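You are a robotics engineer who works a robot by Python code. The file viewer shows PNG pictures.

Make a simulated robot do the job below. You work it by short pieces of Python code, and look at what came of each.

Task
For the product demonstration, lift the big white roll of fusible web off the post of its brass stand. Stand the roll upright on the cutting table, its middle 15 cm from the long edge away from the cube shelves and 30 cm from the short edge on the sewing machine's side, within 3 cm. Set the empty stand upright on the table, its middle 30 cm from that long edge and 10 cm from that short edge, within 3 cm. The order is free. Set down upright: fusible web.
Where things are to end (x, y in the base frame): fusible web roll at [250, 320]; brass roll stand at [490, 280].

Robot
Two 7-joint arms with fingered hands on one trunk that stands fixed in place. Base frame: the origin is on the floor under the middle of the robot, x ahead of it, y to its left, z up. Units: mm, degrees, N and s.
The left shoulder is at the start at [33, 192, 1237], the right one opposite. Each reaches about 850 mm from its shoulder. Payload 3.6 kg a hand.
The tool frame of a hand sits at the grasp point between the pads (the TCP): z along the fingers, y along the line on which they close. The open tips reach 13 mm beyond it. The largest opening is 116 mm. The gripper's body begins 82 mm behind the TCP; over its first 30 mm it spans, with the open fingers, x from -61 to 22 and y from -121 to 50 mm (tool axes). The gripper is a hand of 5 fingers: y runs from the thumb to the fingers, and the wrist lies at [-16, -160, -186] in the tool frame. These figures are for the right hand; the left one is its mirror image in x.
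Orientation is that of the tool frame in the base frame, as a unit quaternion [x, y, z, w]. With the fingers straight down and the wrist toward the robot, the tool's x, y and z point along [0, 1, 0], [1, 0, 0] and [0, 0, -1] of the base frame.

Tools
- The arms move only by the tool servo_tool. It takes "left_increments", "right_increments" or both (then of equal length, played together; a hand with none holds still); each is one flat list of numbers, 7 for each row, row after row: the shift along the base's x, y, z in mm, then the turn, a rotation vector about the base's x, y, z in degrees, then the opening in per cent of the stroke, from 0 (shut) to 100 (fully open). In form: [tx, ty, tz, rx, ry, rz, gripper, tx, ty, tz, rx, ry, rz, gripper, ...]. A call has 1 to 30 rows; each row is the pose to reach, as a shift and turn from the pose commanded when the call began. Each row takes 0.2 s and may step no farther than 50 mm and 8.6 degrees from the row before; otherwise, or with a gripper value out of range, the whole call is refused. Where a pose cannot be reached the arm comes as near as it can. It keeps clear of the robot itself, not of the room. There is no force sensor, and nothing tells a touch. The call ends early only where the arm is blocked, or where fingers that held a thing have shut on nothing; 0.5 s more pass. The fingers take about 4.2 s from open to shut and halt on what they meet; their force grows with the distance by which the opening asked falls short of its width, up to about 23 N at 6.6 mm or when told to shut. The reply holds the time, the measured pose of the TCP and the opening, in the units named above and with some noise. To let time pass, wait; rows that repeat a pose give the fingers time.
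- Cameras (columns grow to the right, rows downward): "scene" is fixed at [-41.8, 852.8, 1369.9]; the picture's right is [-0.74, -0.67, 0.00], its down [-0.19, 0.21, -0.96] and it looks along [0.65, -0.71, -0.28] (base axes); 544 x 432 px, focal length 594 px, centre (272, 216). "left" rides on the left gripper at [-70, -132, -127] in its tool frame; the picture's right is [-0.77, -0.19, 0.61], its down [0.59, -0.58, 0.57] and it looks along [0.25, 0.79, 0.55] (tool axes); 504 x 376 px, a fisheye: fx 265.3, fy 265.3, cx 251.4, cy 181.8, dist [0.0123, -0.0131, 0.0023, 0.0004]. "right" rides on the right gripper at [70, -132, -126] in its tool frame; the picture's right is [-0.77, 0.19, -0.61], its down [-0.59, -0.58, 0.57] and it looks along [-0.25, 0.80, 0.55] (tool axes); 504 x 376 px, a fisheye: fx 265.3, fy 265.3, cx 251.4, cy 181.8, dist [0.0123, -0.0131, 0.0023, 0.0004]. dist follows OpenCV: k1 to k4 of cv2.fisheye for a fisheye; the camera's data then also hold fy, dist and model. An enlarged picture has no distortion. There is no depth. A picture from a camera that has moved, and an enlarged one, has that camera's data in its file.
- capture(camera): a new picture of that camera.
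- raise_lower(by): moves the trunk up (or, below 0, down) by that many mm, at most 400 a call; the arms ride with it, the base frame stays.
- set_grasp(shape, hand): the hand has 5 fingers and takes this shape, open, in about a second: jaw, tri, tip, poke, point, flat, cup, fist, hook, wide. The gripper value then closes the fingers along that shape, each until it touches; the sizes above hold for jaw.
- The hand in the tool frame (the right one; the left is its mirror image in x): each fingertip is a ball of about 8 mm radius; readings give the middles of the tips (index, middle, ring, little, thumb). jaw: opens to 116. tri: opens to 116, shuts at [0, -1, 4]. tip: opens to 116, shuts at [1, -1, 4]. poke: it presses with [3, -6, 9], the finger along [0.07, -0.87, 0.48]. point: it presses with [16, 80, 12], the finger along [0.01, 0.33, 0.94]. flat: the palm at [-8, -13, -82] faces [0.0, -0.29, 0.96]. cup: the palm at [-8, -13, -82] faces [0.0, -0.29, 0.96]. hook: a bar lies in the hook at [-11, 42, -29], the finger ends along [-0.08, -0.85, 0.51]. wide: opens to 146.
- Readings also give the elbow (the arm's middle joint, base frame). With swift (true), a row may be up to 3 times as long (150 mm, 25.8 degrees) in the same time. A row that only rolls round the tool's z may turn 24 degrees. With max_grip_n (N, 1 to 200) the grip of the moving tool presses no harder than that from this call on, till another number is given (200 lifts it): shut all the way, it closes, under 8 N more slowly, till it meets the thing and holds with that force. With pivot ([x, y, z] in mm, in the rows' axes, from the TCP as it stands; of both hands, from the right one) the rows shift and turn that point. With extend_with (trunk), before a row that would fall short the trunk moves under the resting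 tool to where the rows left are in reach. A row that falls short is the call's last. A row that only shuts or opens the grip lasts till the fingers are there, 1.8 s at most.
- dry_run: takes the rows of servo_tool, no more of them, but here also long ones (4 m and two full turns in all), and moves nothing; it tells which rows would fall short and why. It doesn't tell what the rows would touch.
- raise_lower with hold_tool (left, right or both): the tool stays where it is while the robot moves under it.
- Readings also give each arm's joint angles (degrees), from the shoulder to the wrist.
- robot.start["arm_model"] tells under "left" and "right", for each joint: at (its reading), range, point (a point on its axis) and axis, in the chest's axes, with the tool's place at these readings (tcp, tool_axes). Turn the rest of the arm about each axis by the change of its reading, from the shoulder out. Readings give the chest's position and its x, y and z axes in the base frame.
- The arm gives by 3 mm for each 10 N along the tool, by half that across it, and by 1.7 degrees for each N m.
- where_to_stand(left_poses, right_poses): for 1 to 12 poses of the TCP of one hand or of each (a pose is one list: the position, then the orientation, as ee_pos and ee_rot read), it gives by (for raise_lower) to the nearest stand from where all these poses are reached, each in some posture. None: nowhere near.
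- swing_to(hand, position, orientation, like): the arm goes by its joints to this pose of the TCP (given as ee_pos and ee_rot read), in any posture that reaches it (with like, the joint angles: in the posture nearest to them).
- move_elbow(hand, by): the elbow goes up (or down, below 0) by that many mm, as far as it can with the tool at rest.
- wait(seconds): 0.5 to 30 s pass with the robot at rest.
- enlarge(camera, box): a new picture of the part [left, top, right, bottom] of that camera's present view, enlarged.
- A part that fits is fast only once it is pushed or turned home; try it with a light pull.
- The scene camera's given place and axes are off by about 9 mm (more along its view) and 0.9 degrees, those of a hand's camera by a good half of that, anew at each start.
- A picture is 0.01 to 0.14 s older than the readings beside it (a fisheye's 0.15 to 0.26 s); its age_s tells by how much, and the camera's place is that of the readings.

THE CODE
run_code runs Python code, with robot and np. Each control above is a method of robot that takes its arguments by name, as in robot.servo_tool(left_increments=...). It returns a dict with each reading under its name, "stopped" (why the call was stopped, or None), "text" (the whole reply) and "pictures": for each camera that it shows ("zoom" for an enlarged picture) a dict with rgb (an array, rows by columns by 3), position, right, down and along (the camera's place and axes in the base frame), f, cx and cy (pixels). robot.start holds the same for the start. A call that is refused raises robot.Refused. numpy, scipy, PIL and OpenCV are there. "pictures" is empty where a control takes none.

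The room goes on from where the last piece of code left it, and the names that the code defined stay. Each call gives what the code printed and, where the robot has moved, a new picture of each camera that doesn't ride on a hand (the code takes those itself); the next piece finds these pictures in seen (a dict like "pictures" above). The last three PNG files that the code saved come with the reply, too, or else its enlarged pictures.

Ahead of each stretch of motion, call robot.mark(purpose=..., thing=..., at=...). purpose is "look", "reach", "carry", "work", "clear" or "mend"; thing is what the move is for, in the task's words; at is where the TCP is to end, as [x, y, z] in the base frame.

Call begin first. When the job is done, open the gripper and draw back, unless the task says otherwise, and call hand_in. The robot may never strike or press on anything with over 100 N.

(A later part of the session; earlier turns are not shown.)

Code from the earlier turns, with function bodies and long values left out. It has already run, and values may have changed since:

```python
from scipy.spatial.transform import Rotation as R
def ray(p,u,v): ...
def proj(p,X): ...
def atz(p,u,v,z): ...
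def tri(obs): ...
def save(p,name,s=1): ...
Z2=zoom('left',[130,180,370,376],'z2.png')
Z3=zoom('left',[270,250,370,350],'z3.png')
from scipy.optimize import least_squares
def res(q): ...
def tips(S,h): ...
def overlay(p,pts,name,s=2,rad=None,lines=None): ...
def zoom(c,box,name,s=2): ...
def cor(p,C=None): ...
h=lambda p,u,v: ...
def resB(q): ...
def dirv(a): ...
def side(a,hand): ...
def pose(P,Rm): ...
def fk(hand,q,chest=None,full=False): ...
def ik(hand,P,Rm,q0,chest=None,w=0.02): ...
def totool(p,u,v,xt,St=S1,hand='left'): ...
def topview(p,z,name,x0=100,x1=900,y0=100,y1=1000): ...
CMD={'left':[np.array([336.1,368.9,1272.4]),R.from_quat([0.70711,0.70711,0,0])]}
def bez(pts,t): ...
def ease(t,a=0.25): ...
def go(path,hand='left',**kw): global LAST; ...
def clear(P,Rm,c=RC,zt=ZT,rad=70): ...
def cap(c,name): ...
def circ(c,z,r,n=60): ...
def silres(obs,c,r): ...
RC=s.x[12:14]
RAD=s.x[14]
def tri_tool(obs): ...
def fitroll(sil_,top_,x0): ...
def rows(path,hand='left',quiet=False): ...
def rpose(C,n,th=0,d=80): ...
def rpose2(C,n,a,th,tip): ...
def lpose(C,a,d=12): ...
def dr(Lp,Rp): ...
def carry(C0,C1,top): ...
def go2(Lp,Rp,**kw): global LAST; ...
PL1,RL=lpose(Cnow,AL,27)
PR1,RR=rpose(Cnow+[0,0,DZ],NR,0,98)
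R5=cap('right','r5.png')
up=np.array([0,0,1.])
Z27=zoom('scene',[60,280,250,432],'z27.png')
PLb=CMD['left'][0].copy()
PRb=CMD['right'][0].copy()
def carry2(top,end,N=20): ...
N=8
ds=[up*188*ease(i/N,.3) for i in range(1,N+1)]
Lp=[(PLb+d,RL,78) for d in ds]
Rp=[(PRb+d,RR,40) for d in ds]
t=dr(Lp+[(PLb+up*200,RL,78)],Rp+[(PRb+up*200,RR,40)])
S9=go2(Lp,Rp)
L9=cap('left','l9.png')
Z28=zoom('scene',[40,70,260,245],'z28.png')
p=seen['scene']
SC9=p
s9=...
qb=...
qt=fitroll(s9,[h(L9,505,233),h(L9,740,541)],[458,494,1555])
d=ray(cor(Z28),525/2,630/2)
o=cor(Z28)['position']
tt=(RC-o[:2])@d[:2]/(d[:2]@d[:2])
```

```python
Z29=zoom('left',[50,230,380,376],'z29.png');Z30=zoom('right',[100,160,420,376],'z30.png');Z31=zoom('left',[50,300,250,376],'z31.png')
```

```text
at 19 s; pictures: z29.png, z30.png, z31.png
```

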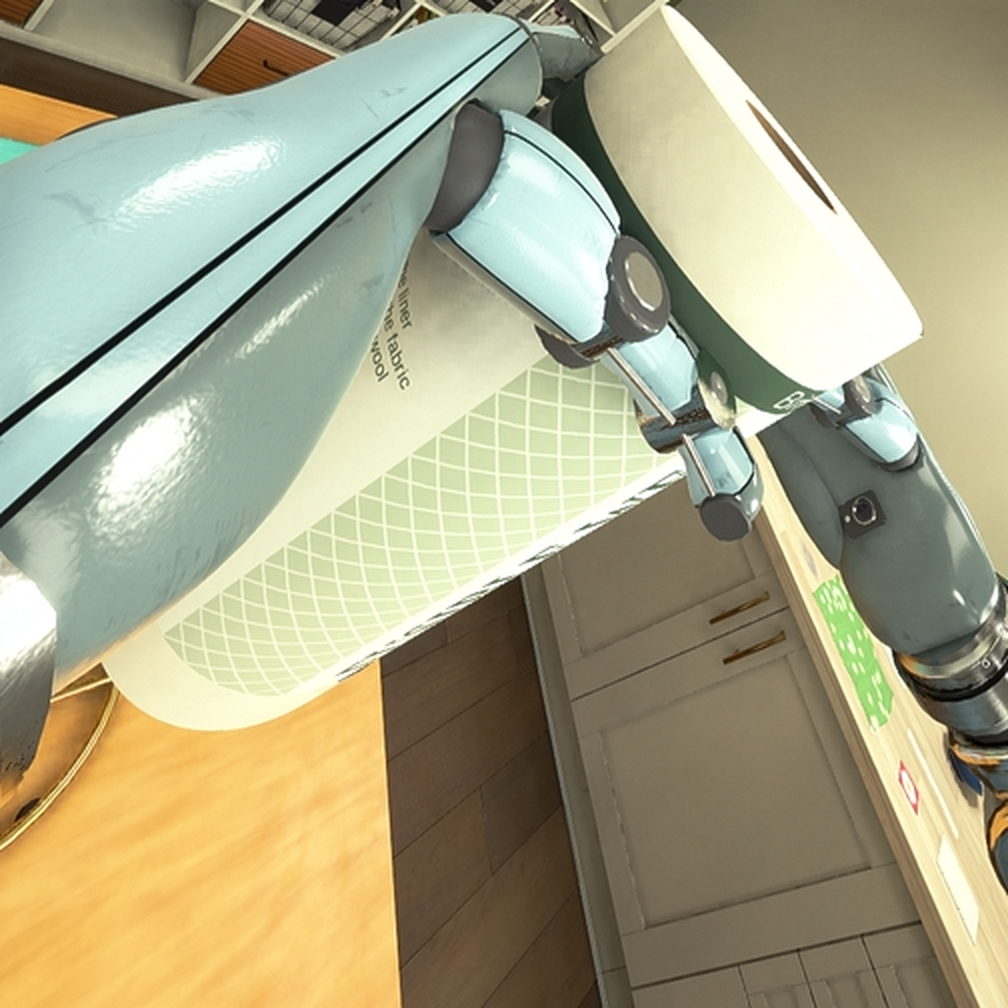

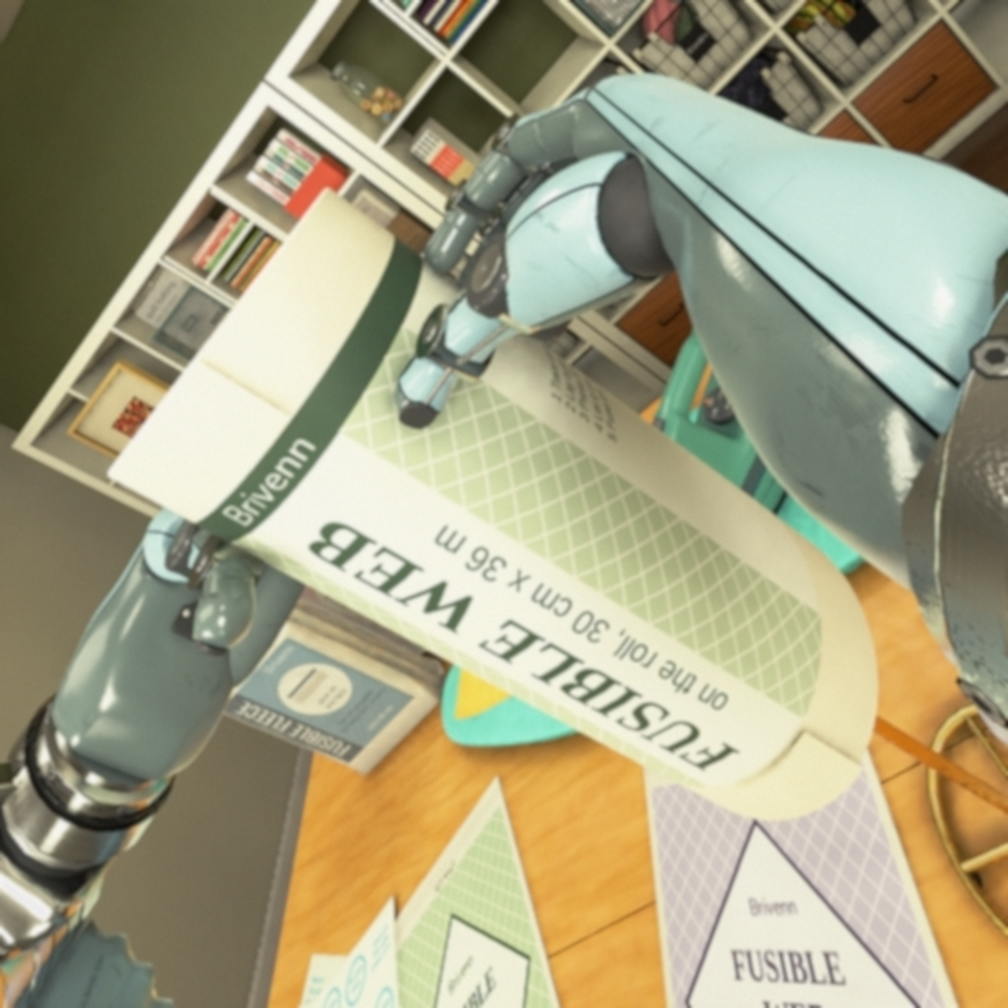

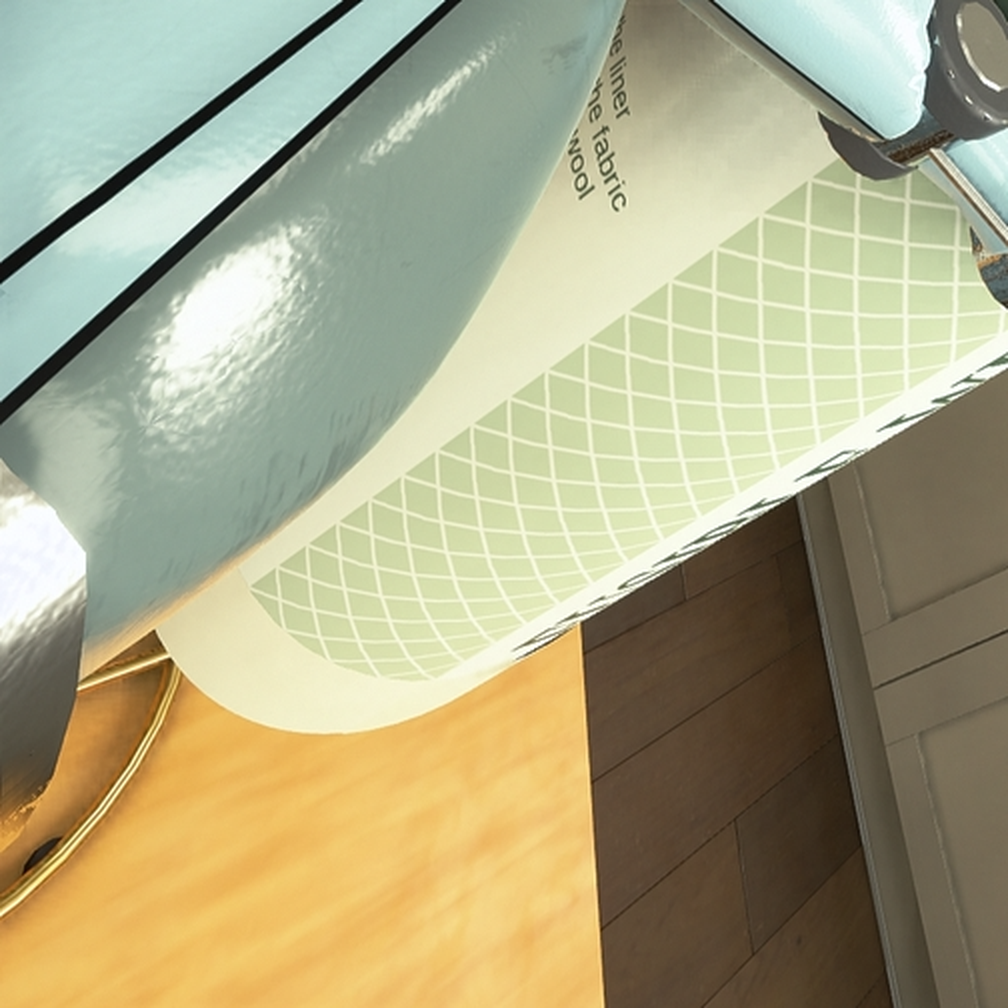

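```python
s9=[h(Z28,127,5),h(Z28,171,300),h(Z28,200,490),h(Z28,832,5),h(Z28,851,245),h(Z28,866,420),h(Z29,918,338),h(Z29,830,390),h(Z29,680,479),h(Z29,522,574),h(Z29,380,658),h(Z31,580,623),h(Z31,500,672),h(Z29,655,10),h(Z29,595,60)]
qb=fitroll(s9,[h(Z28,201,497),h(Z28,260,525),h(Z28,400,535),h(Z28,550,526),h(Z28,700,503),h(Z28,820,466),h(Z28,867,428),h(Z31,160,635),h(Z31,220,706),h(Z31,320,734),h(Z31,400,722)],[452,492,1247])
qt=fitroll(s9,[h(Z29,667,5),h(Z29,922,332),h(Z29,815,160)],[458,494,1555])
print(qt[2]-qb[2])
def vp(p,lines):
    p=cor(p);ns=[np.cross(ray(p,a/2,b/2),ray(p,c/2,d/2)) for a,b,c,d in lines];v=np.linalg.svd(np.array(ns))[2][-1];return np.degrees(v[:2]/v[2])
print('right now',vp(Z30,[(335,192,820,553),(112,482,700,795)]),'right standing',vp(R5,[(345,370,700,606),(202,592,430,712)]))
```

```text
top centre [ 454.67  484.67 1244.65] tilt deg [0.63 1.99] res [-1.6 -1.3 -1.2 -0.9 -1.  -0.9  0.  -0.1 -0.2  0.1 -0.1 -0.3 -0.1 -0.5  0.6 -0.7  0.2  0.2  0.1  0.  -0.4 -0.8  1.   0.5 -0.3 -0.3]
top centre [ 458.14  495.82 1558.15] tilt deg [-0.61  3.04] res [-0.8 -0.2  0.1 -0.4 -0.4 -0.3  0.2  0.1  0.1  0.3  0.1 -0.1  0.2 -0.7  0.9  0.1 -0.5 -0.3]
313.5031863259933
right now [0.77 0.49] right standing [-0.38 -0.24]
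at 19 s; pictures: none, as the robot has not moved
```

```python
PLc=CMD['left'][0].copy();PRc=CMD['right'][0].copy();B0=np.array([453,488,1247.])
N=22;b=np.array([249,321,914])-B0;m=b*0.76
ds=[bez([np.zeros(3),[m[0],m[1],5],[m[0],m[1],5],[m[0],m[1],b[2]+90],b+[0,0,40],b],ease(i/N)) for i in range(1,N+1)]
Lp=[];Rp=[]
for i,d in enumerate(ds):
    Q=R.from_rotvec(np.radians([0.9,-0.7,0])*(i+1)/N)
    Lp.append((B0+d+Q.apply(PLc-B0),Q*RL,78));Rp.append((B0+d+Q.apply(PRc-B0),Q*RR,40))
print(np.round([[np.linalg.norm((B0+d)[:2]-RC),B0[2]+d[2]] for d in ds]).tolist())
ext=lambda p:p+[(p[-1][0]-up*25,)+p[-1][1:]]
t=dr(ext(Lp),ext(Rp));print(t)
ql=np.array(S9['left_joint angles']);qr=np.array(S9['right_joint angles'])
for l,r_ in zip(Lp,Rp):
    ql,e=ik('left',*l[:2],ql);qr,e2=ik('right',*r_[:2],qr);print(ql.round(),round(e,1),fk('left',ql,full=True)[2][3].round(),qr.round(),round(e2,1),fk('right',qr,full=True)[2][3].round())
```

```text
[[10.0, 1247.0], [24.0, 1248.0], [48.0, 1248.0], [77.0, 1247.0], [108.0, 1244.0], [137.0, 1236.0], [159.0, 1222.0], [176.0, 1203.0], [189.0, 1178.0], [200.0, 1149.0], [209.0, 1117.0], [217.0, 1084.0], [225.0, 1051.0], [234.0, 1020.0], [242.0, 992.0], [250.0, 967.0], [257.0, 947.0], [262.0, 934.0], [265.0, 924.0], [266.0, 918.0], [266.0, 915.0], [266.0, 914.0]]
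every row is in reach
[ 22.  85.  50.  80. 103. -71.  71.] 0.0 [ 100.  501. 1241.] [123.   8. -65.  52. -86.  17. -76.] 0.0 [ 315.  -61. 1395.]
[ 18.  84.  55.  83. 104. -71.  74.] 0.0 [  90.  502. 1236.] [124.  13. -68.  59. -96.  15. -62.] 0.0 [ 317.  -80. 1406.]
[ 12.  84.  61.  89. 104. -71.  78.] 0.0 [  76.  504. 1230.] [ 121.   16.  -64.   68. -112.   19.  -48.] 0.0 [ 327. -102. 1402.]
[  6.  83.  68.  95. 104. -71.  82.] 0.0 [  61.  505. 1224.] [ 117.   19.  -58.   78. -122.   26.  -41.] 0.0 [ 338. -121. 1389.]
[  0.  81.  74. 101. 105. -71.  87.] 0.0 [  46.  505. 1215.] [ 113.   20.  -53.   87. -128.   33.  -37.] 0.0 [ 347. -138. 1374.]
[ -4.  79.  80. 107. 105. -72.  91.] 0.0 [  33.  504. 1204.] [ 109.   21.  -49.   96. -133.   40.  -35.] 0.0 [ 355. -150. 1358.]
[ -6.  76.  84. 113. 105. -72.  94.] 0.0 [  21.  502. 1188.] [ 105.   21.  -46.  103. -136.   45.  -33.] 0.0 [ 362. -157. 1337.]
[ -8.  72.  86. 119. 106. -72.  95.] 0.0 [  10.  497. 1169.] [ 100.   20.  -44.  109. -140.   49.  -33.] 0.0 [ 367. -159. 1309.]
[-10.  67.  88. 124. 107. -72.  95.] 0.0 [  -2.  490. 1144.] [  94.   18.  -42.  114. -144.   54.  -34.] 0.0 [ 371. -157. 1275.]
[-12.  61.  88. 129. 108. -71.  93.] 0.0 [ -14.  478. 1116.] [  88.   15.  -42.  119. -148.   57.  -37.] 0.0 [ 370. -152. 1233.]
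[-13.  54.  88. 133. 108. -71.  91.] 0.0 [ -28.  460. 1086.] [  80.   11.  -42.  123. -153.   60.  -41.] 0.0 [ 363. -146. 1185.]
[-15.  47.  87. 137. 109. -70.  87.] 0.0 [ -43.  437. 1056.] [  71.    7.  -42.  126. -157.   62.  -47.] 0.1 [ 345. -140. 1132.]
[-17.  39.  86. 140. 111. -69.  81.] 0.1 [ -58.  408. 1029.] [  61.    3.  -43.  129. -160.   62.  -55.] 0.1 [ 317. -135. 1079.]
[-18.  31.  84. 143. 112. -69.  75.] 0.1 [ -73.  376. 1006.] [  50.   -1.  -45.  131. -162.   62.  -64.] 0.1 [ 278. -130. 1031.]
[-22.  25.  82. 144. 114. -68.  68.] 0.1 [-95. 343. 993.] [  40.   -4.  -46.  132. -163.   61.  -74.] 0.1 [ 233. -127.  992.]
[-50.  27.  68. 144. 131. -43.  41.] 1.0 [-211.  326. 1087.] [  30.   -6.  -47.  133. -163.   59.  -83.] 0.1 [ 189. -126.  966.]
[-56.  26.  62. 144. 138. -39.  29.] 1.2 [-231.  313. 1107.] [  22.   -7.  -48.  133. -162.   57.  -90.] 0.1 [ 152. -126.  950.]
[-55.  23.  60. 144. 136. -41.  27.] 1.0 [-231.  300. 1098.] [  17.   -7.  -48.  133. -160.   56.  -96.] 0.1 [ 127. -127.  941.]
[-52.  19.  60. 144. 132. -45.  30.] 0.8 [-222.  286. 1074.] [  14.   -7.  -49.  133. -159.   55.  -99.] 0.1 [ 111. -128.  937.]
[-47.  15.  62. 144. 127. -51.  34.] 0.5 [-206.  272. 1047.] [  12.   -7.  -49.  133. -159.   54. -101.] 0.1 [ 102. -129.  935.]
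[-42.  13.  65. 144. 124. -55.  37.] 0.4 [-190.  263. 1025.] [  11.   -7.  -49.  133. -158.   54. -102.] 0.1 [  97. -130.  934.]
[-41.  12.  65. 144. 123. -57.  38.] 0.4 [-185.  260. 1019.] [  11.   -7.  -49.  133. -158.   54. -103.] 0.1 [  95. -130.  934.]
at 19 s; pictures: scene
```

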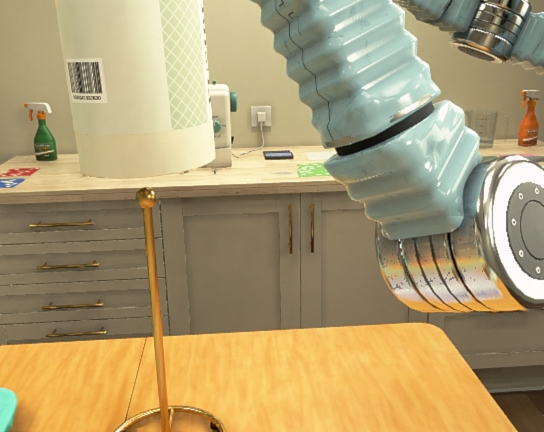

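```python
def mk(yaw,mf,tgt,N=22):
    b=np.array(tgt)-B0;m=b*mf;m1=b*0.8
    ds=[bez([np.zeros(3),[m1[0],m1[1],5],[m[0],m[1],5],[m[0],m[1],b[2]+70],[b[0]*.93,b[1]*.93,b[2]+20],b],ease(i/N,.2)) for i in range(1,N+1)]
    Lp=[];Rp=[]
    for i,d in enumerate(ds):
        Q=R.from_rotvec(np.radians([0.9,-0.7,yaw])*ease((i+1)/N))
        Lp.append((B0+d+Q.apply(PLc-B0),Q*RL,78));Rp.append((B0+d+Q.apply(PRc-B0),Q*RR,40))
    return ds,Lp,Rp
for yaw in [0,-2,-3,-4,-6,-8]:
    ds,Lp,Rp=mk(yaw,0.68,[254,324,914])
    ql=np.array(S9['left_joint angles']);qr=np.array(S9['right_joint angles']);QL=[];QR=[]
    for l,r_ in zip(ext(Lp),ext(Rp)):
        ql,e=ik('left',*l[:2],ql);qr,e2=ik('right',*r_[:2],qr);QL.append(ql);QR.append(qr)
    print(yaw,np.max(QL,0)[3],np.min(QR,0)[[1,4]],dr(ext(Lp),ext(Rp)))
print(np.round([[np.linalg.norm((B0+d)[:2]-RC),B0[2]+d[2]] for d in ds]).tolist())
```

```text
0 143.8680434243414 [  -6.9  -161.81] every row is in reach
-2 142.3264365935887 [  -8.82 -164.  ] every row is in reach
-3 141.55437157712973 [ -12.87 -164.  ] every row is in reach
-4 140.7817242581291 [ -19.89 -164.  ] every row is in reach
-6 139.23537129842242 [ -23. -164.] every row is in reach
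-8 137.68863839977638 [ -23. -164.] every row is in reach
[[11.0, 1247.0], [28.0, 1248.0], [55.0, 1248.0], [87.0, 1247.0], [117.0, 1241.0], [139.0, 1231.0], [156.0, 1215.0], [168.0, 1194.0], [177.0, 1169.0], [184.0, 1139.0], [190.0, 1108.0], [197.0, 1075.0], [204.0, 1043.0], [211.0, 1013.0], [220.0, 985.0], [229.0, 962.0], [239.0, 943.0], [248.0, 929.0], [254.0, 921.0], [258.0, 917.0], [260.0, 915.0], [261.0, 914.0]]
at 19 s; pictures: scene
```

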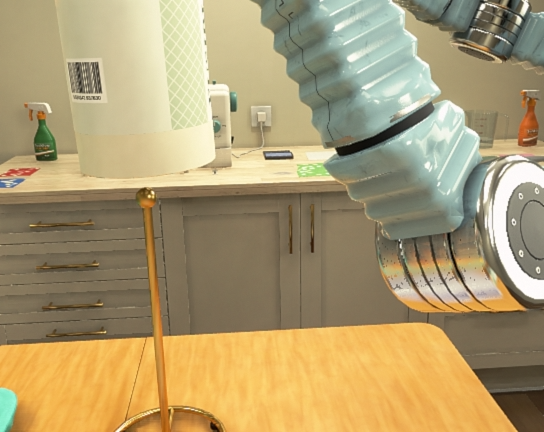

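```python
ds,Lp,Rp=mk(-2.5,0.68,[254,324,916])
assert dr(ext(Lp),ext(Rp)).startswith('every row')
robot.mark(purpose='carry',thing='fusible web roll',at=[float(v) for v in Lp[-1][0]-up*20])
S10=go2(Lp,Rp)
L10=cap('left','l10.png');R10=cap('right','r10.png');Z32=zoom('right',[100,160,420,376],'z32.png')
```

```text
rows 22 max step [33.1  0.2]
rows 22 max step [33.2  0.2]
stopped stopped in row 18 (left hand): the arm was blocked; the commanded pose is now the measured one
t: 24.6
left_ee_pos: [265.3, 349.6, 1216.6]
left_ee_rot: [0.391, 0.592, -0.386, 0.59]
left_opening: 139.2
left_shape: wide
left_fingertips: [[-6.8, 77.4, -3.9], [10.8, 77.5, -3.6], [27.7, 76.4, -6.5], [44.4, 77.8, -32.3], [3.5, -74.3, -0.6]]
left_joint angles: [2.6, 17.9, 90.3, 138.8, 107.0, -96.0, 66.9]
left_elbow: [35.1, 317.1, 951.1]
right_ee_pos: [307.6, 278.5, 1209.0]
right_ee_rot: [-0.377, -0.593, -0.387, 0.597]
right_opening: 46.5
right_shape: jaw
right_fingertips: [[9.4, 29.3, 3.7], [-10.5, 29.2, 5.3], [-26.9, 29.4, -0.1], [-44.1, 32.0, -16.7], [-1.5, -32.2, 4.8]]
right_joint angles: [120.0, 22.3, -109.1, 132.0, -22.7, -70.1, -132.4]
right_elbow: [341.7, -142.6, 1387.4]
left joints allow a turn about the tool's z of: [130.0, -140.0]
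right joints allow a turn about the tool's z of: [130.0, -150.0]
trunk travel left (down, up): [-429.0, 333.0]
chest position: [19.3, 0.7, 1236.2]
chest axes: [[0.998, -0.0014, -0.0629], [0.0014, 1.0, -0.0007], [0.0629, 0.0006, 0.998]]
stopped in row 18 (left hand): the arm was blocked; the commanded pose is now the measured one
left err base [22.17 30.58 39.76] tool [-39.    32.87 -20.14] rot tool [-0.86 -0.17 -0.76]
right err base [37.75  8.87 40.59] tool [39.97 38.61 -7.9 ] rot tool [-0.91  0.21  0.51]
at 25 s; pictures: scene, l10.png, r10.png, z32.png
```

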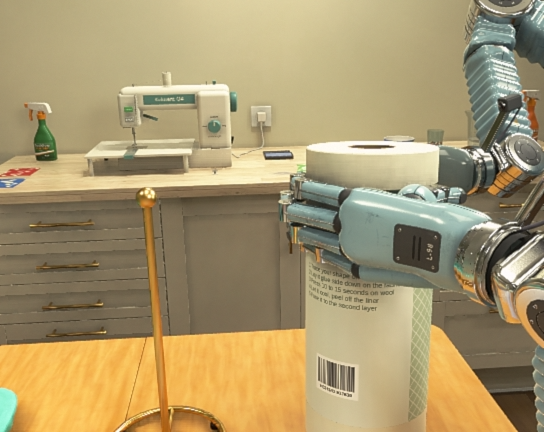

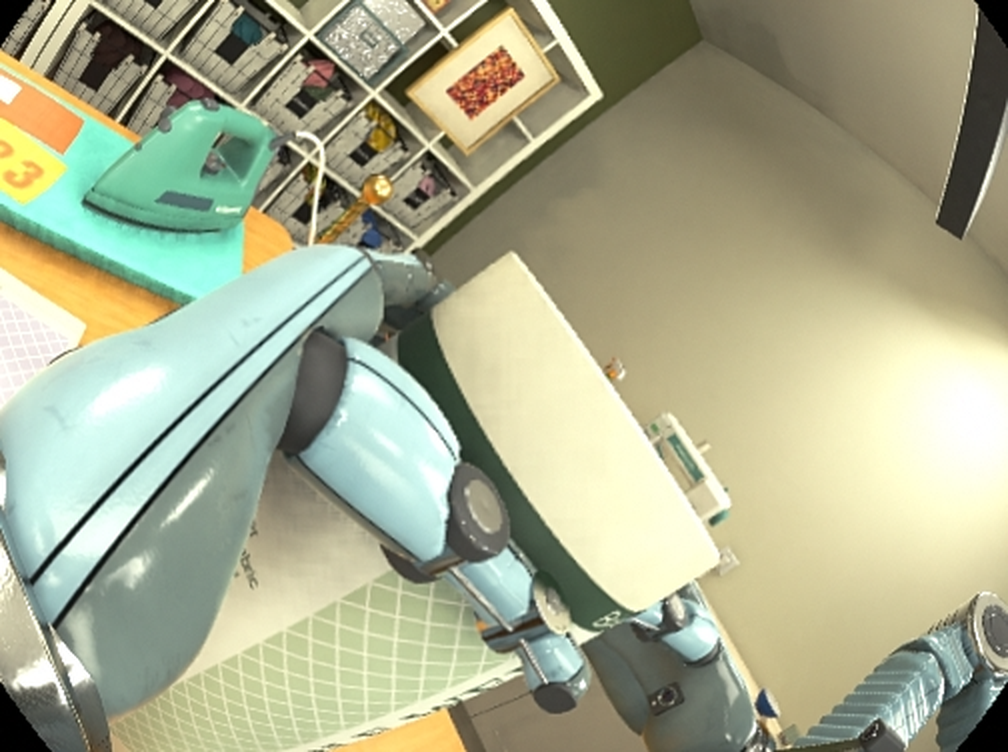

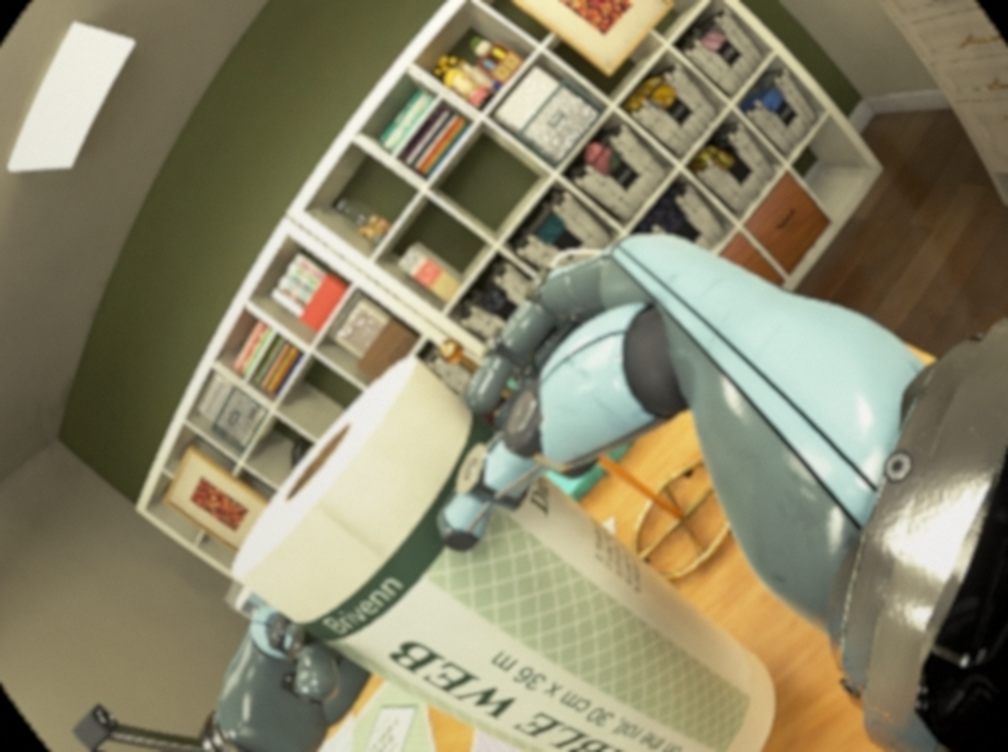

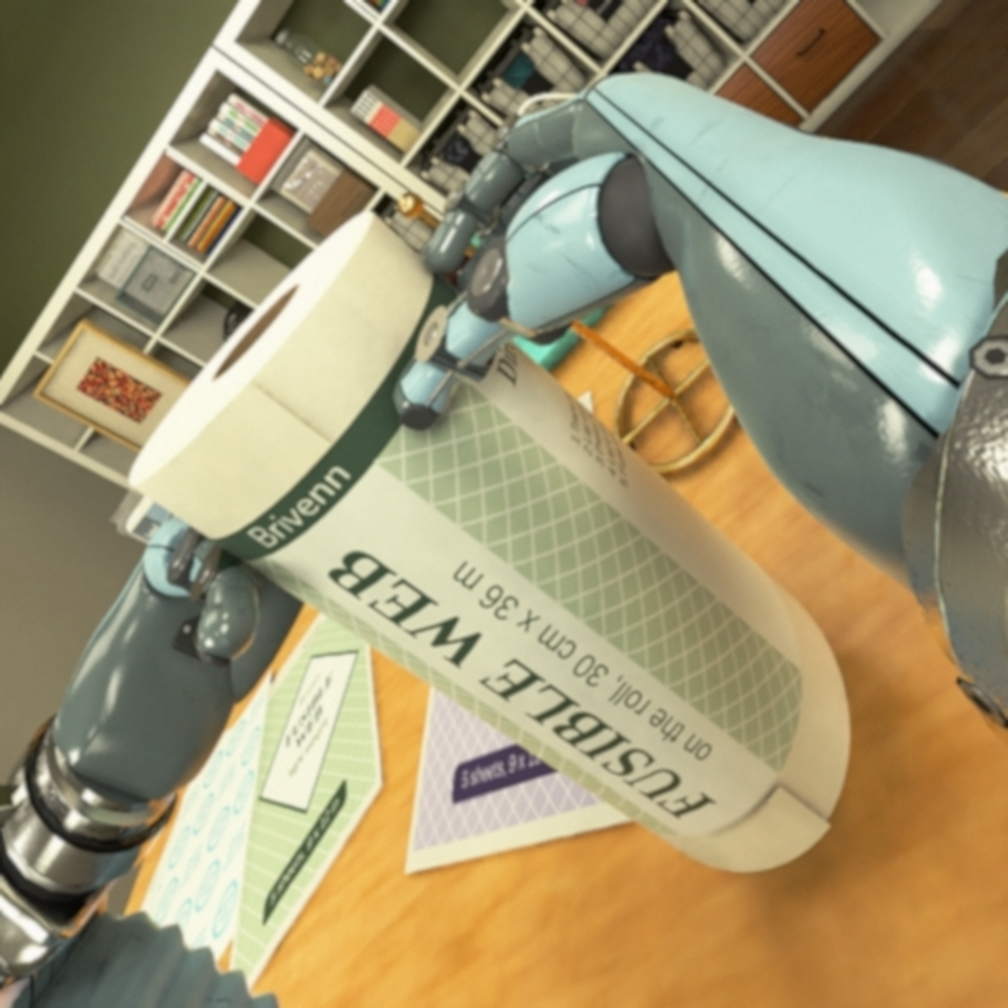

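```python
t=robot.dry_run(left_increments=[0,0,0,0,0,0,78],right_increments=[0,0,0,0,0,0,40]);print(t['text']);print(t.keys())
print(tips(S10,'left'));print(tips(S10,'right'))
for i in range(14,20): print(i+1,Lp[i][0],Rp[i][0],Rp[i][0]-Lp[i][0])
print('meas diff now',np.array(S10['right_ee_pos'])-S10['left_ee_pos'],'before',np.array(S9['right_ee_pos'])-S9['left_ee_pos'])
Z33=zoom('scene',[180,130,544,432],'z33.png');Z34=zoom('left',[50,230,380,376],'z34.png');Z35=zoom('right',[0,290,180,376],'z35.png')
```

```text
every row is in reach
left fingertips at the last pose, as now bent (base frame): [[333.0, 382.0, 1228.0], [333.0, 382.0, 1210.0], [331.0, 384.0, 1193.0], [322.0, 408.0, 1176.0], [195.0, 318.0, 1216.0]]
right fingertips at the last pose, as now bent (base frame): [[328.0, 297.0, 1220.0], [328.0, 298.0, 1201.0], [329.0, 293.0, 1184.0], [339.0, 279.0, 1167.0], [272.0, 271.0, 1209.0]]
dict_keys(['stopped', 'text', 'every row is in reach', 'left fingertips at the last pose, as now bent (base frame)', 'right fingertips at the last pose, as now bent (base frame)', 'pictures'])
[[ 334.8   383.82 1223.76]
 [ 335.04  383.72 1206.16]
 [ 332.9   386.07 1189.27]
 [ 323.98  410.43 1172.74]
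 [ 196.86  320.72 1212.78]]
[[ 332.67  293.92 1218.7 ]
 [ 331.97  295.63 1198.83]
 [ 334.45  291.05 1182.36]
 [ 343.77  277.29 1164.98]
 [ 276.33  269.49 1207.27]]
15 [ 275.47  345.89 1247.86] [ 302.72  296.77 1239.54] [ 27.25 -49.12  -8.31]
16 [ 268.17  339.82 1224.58] [ 295.29  290.64 1216.24] [ 27.12 -49.18  -8.34]
17 [ 260.66  333.58 1205.86] [ 287.67  284.34 1197.5 ] [ 27.   -49.24  -8.37]
18 [ 253.57  327.69 1192.08] [ 280.47  278.4  1183.69] [ 26.9  -49.3   -8.39]
19 [ 248.4  323.4 1184. ] [ 275.22  274.06 1175.59] [ 26.82 -49.34  -8.41]
20 [ 245.23  320.77 1179.66] [ 272.    271.4  1171.24] [ 26.77 -49.36  -8.42]
meas diff now [ 42.3 -71.1  -7.6] before [ 42.2 -66.3  -7.6]
at 25 s; pictures: scene, z33.png, z34.png, z35.png
```

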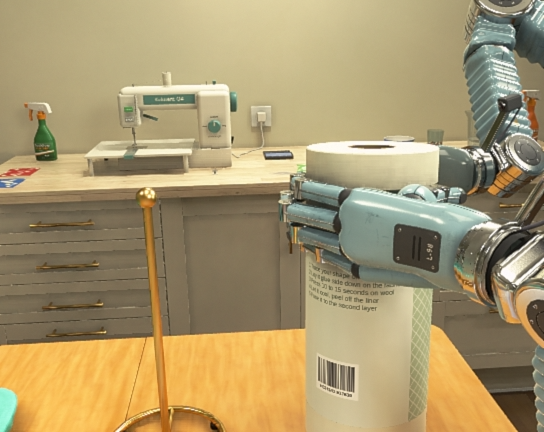

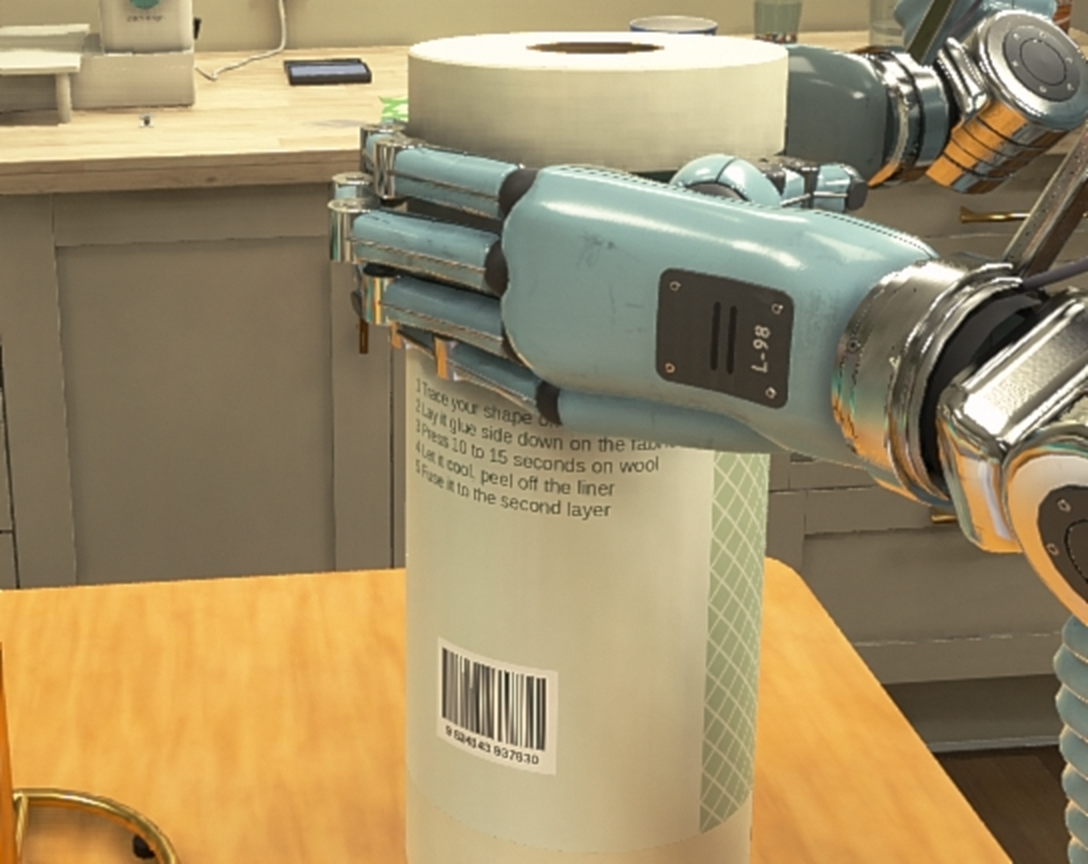

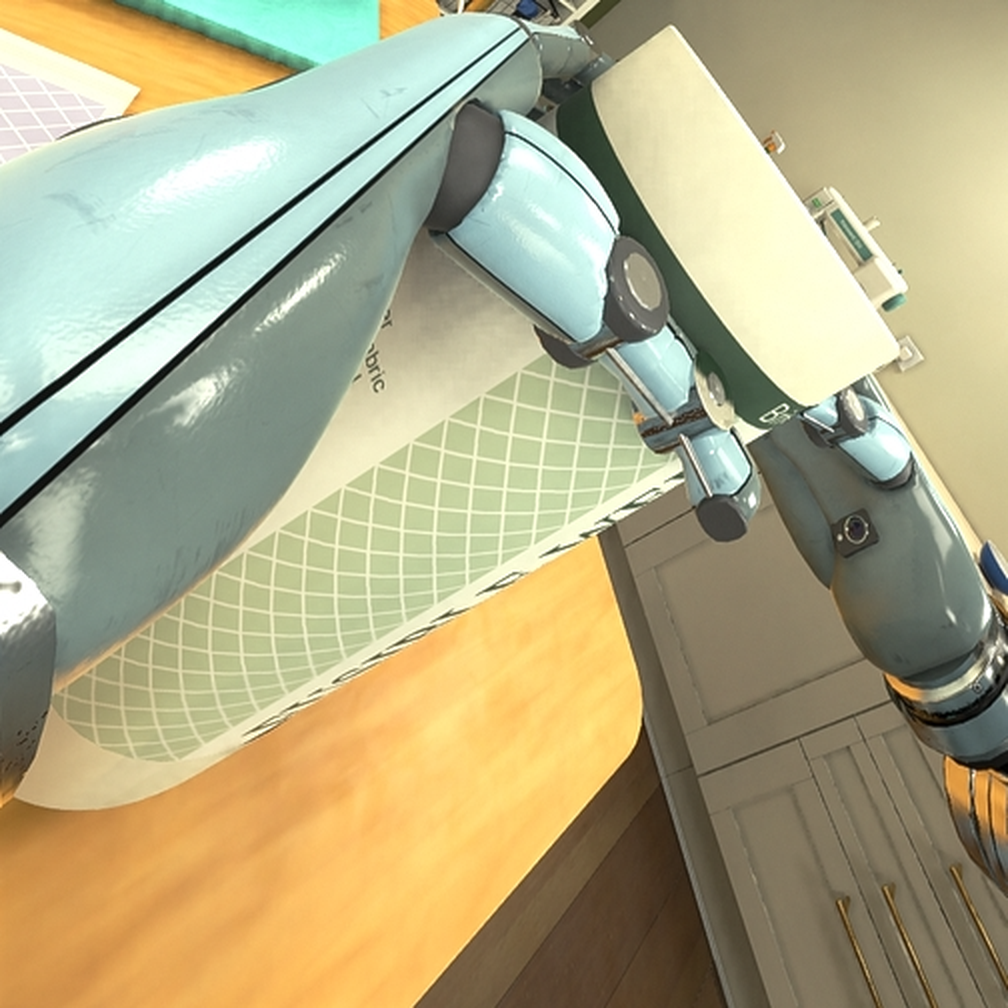

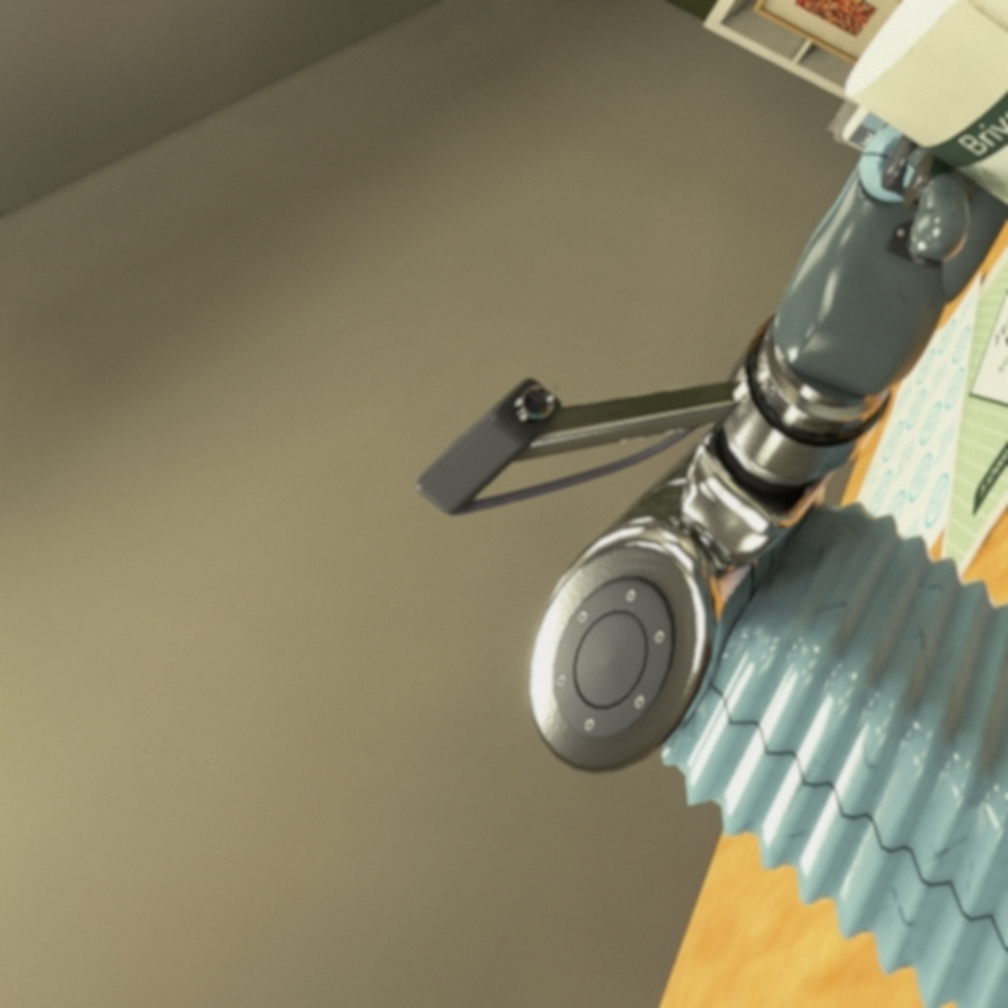

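```python
def fitfull(sil_,top_,bot_,x0,L=None):
    t=np.linspace(0,2*np.pi,720,endpoint=False)
    def edge(p,u,v,c,ax):
        p=cor(p);d=ray(p,u,v);e1=np.cross(ax,[1,0,0]);e1/=np.linalg.norm(e1);e2=np.cross(ax,e1)
        W=c+RAD*(np.outer(np.cos(t),e1)+np.outer(np.sin(t),e2))-p['position'];W=W-np.outer(W@d,d);i=np.linalg.norm(W,axis=1).argmin()
        tg=W[(i+1)%720]-W[i-1];return np.cross(W[i],tg/np.linalg.norm(tg))@d
    def f(q):
        c=q[:3];ax=np.array([q[3],q[4],1.]);ax/=np.linalg.norm(ax);o=[]
        for p,u,v in sil_:
            p=cor(p);d=ray(p,u,v);n=np.cross(d,ax);n/=np.linalg.norm(n);o.append(abs(n@(c-p['position']))-RAD)
        o+=[edge(*a,c,ax) for a in top_]+[edge(*a,c-q[5]*ax,ax) for a in bot_]+[(q[5]-310)*0.1]
        return o
    s=least_squares(f,np.r_[x0,310],x_scale=[1,1,1,.01,.01,1]);q=s.x;ax=np.array([q[3],q[4],1.]);ax/=np.linalg.norm(ax)
    print('top',q[:3],'bottom',q[:3]-q[5]*ax,'tilt',np.degrees(np.arctan(q[3:5])),'len',q[5],'\nres',np.round(s.fun,1));return q[:3],q[:3]-q[5]*ax,ax
T10,B10,AX10=fitfull([h(Z33,408,60),h(Z33,406,400),h(Z33,406,850),h(Z33,788,60),h(Z33,768,470),h(Z33,751,840),h(Z34,895,360),h(Z34,810,408),h(Z34,598,534),h(Z34,245,744),h(Z34,665,28),h(Z34,600,78)],
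 [h(Z33,600,33),h(Z33,600,70),h(Z33,480,66),h(Z33,730,67),h(Z33,480,36),h(Z33,730,38),h(Z34,765,147),h(Z34,868,300)],[h(Z34,20,800),h(Z34,70,810),h(Z34,130,802)],[278,340,1265,0.05,-0.1])
print('right cam',vp(Z32,[(375,213,790,590),(135,490,690,855)]))
for hand,off in (('left',[-1.9,-2.2,3.6]),('right',[-4.6,2.1,1.7])):
    Rm=(Lp if hand=='left' else Rp)[15][1]
    tp=np.array(t[hand+' fingertips at the last pose, as now bent (base frame)']);loc=np.array(S10[hand+'_fingertips'])
    Rf,_=R.align_vectors(tp-tp.mean(0),loc-loc.mean(0));print(hand,tp.mean(0)-Rf.apply(loc.mean(0)),np.degrees((Rf*Rm.inv()).as_rotvec()),np.degrees((R.from_quat(S10[hand+'_ee_rot'])*Rm.inv()).as_rotvec()))
    CMD[hand]=[tp.mean(0)-Rf.apply(loc.mean(0)),R.from_quat(S10[hand+'_ee_rot'])]
print([atz(cor(Z34),u/2,v/2,900) for u,v in [(620,765),(420,1005)]],[atz(Z35,u/2,v/2,900) for u,v in [(722,835),(660,1005)]])
print([atz(Z32,u/2,v/2,905) for u,v in [(406,872),(625,825),(383,780),(250,990)]])
```

```text
top [ 279.57  341.94 1263.63] bottom [264.7  354.56 899.28] tilt [ 2.34 -1.98] len 364.8705821178273 
res [-5.2 -2.7  0.1 -1.3 -2.6 -3.4 -2.  -2.2 -1.1  1.4 -0.8 -0.2 -6.2  5.3  5.1  6.8 -4.5 -2.4 -3.4 -1.1  1.1  0.7  0.9  5.5]
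right cam [ 5.17 -3.69]
left [ 263.4   347.39 1220.2 ] [-0.96 -0.07  0.71] [-0.29  0.48  0.37]
right [ 303.07  280.68 1210.92] [-1.07  0.43 -0.5 ] [ 0.15  0.43 -1.39]
[array([317.37,  35.32, 900.  ]), array([200.33, 148.5 , 900.  ])] [array([-449.87, 1070.39,  900.  ]), array([-503.69, 1020.35,  900.  ])]
[array([ 49.86, 649.02, 905.  ]), array([171.04, 454.15, 905.  ]), array([ 71.59, 732.09, 905.  ]), array([-110.39,  808.82,  905.  ])]
at 25 s; pictures: none, as the robot has not moved
```

```python
def fitfull(sil_,top_,bot_,x0):
    t=np.linspace(0,2*np.pi,1440,endpoint=False)
    def edge(p,u,v,c,ax):
        p=cor(p);d=ray(p,u,v);e1=np.cross(ax,[1,0,0]);e1/=np.linalg.norm(e1);e2=np.cross(ax,e1)
        W=c+RAD*(np.outer(np.cos(t),e1)+np.outer(np.sin(t),e2))-p['position'];W=W-np.outer(W@d,d);i=np.linalg.norm(W,axis=1).argmin()
        tg=W[(i+1)%1440]-W[i-1];return np.cross(W[i],tg/np.linalg.norm(tg))@d
    def f(q):
        c=q[:3];ax=np.array([q[3],q[4],1.]);ax/=np.linalg.norm(ax);o=[]
        for p,u,v in sil_:
            p=cor(p);d=ray(p,u,v);n=np.cross(d,ax);n/=np.linalg.norm(n);o.append(abs(n@(c-p['position']))-RAD)
        o+=[edge(*a,c,ax) for a in top_]+[edge(*a,c-q[5]*ax,ax) for a in bot_]+[(q[5]-310)*1]
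        return o
    s=least_squares(f,np.r_[x0,310],x_scale=[1,1,1,.01,.01,1],loss='soft_l1');q=s.x;ax=np.array([q[3],q[4],1.]);ax/=np.linalg.norm(ax)
    print('top',q[:3],'bottom',q[:3]-q[5]*ax,'tilt',np.degrees(np.arctan(q[3:5])),'len',q[5],'\nres',np.round(s.fun,1));return q[:3],q[:3]-q[5]*ax,ax
s10=[h(Z33,408,60),h(Z33,406,400),h(Z33,406,850),h(Z33,788,60),h(Z33,768,470),h(Z33,751,840),h(Z34,895,360),h(Z34,810,408),h(Z34,598,534),h(Z34,245,744),h(Z34,665,28),h(Z34,600,78)]
t10=[h(Z33,600,33),h(Z33,600,70),h(Z33,480,66),h(Z33,730,67),h(Z33,480,36),h(Z33,730,38),h(Z34,765,147),h(Z34,868,300)]
T10,B10,AX10=fitfull(s10,t10,[h(Z34,20,800),h(Z34,70,810),h(Z34,130,802)],[280,338,1262,0.09,-0.09])
T10b=fitfull(s10,t10,[],[280,338,1262,0.09,-0.09])
def ring(c,ax):
    t=np.linspace(0,2*np.pi,80);e1=np.cross(ax,[1,0,0]);e1/=np.linalg.norm(e1);e2=np.cross(ax,e1);return c+RAD*(np.outer(np.cos(t),e1)+np.outer(np.sin(t),e2))
for i,p in enumerate([Z33,Z34,Z32]): overlay(cor(p),None,f'o{i}.png',lines=[ring(T10,AX10),ring(B10,AX10)])
print(Z29['f'],Z34['f'],Z29['cx'],Z34['cx'],vp(Z34,[(895,360,245,744),(545,357,60,690)]),vp(Z29,[(918,338,380,658),(548,354,165,633)]))
```

```text
top [ 280.27  342.28 1255.91] bottom [255.4  362.19 946.56] tilt [ 4.59 -3.68] len 310.98953111577947 
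res [-6.  -1.9  3.2 -0.4 -5.1 -9.3 -1.3 -1.6 -1.   0.5 -0.8 -1.   0.   1.  -0.4  2.6  1.1 -1.2  6.2  4.5  4.3  3.2  2.   1. ]
top [ 281.26  341.53 1256.42] bottom [266.84 353.8  947.  ] tilt [ 2.67 -2.27] len 310.0 
res [-6.4 -3.6 -0.6  0.2 -1.5 -2.9 -1.2 -1.4 -0.3  2.2 -0.2  0.3 -3.2 -1.  -1.4  0.7 -2.4 -2.7  3.   1.9  0. ]
261.6 261.6 330.7 330.7 [ 3.64 -2.32] [1.07 1.57]
at 25 s; pictures: o0.png, o1.png, o2.png
```

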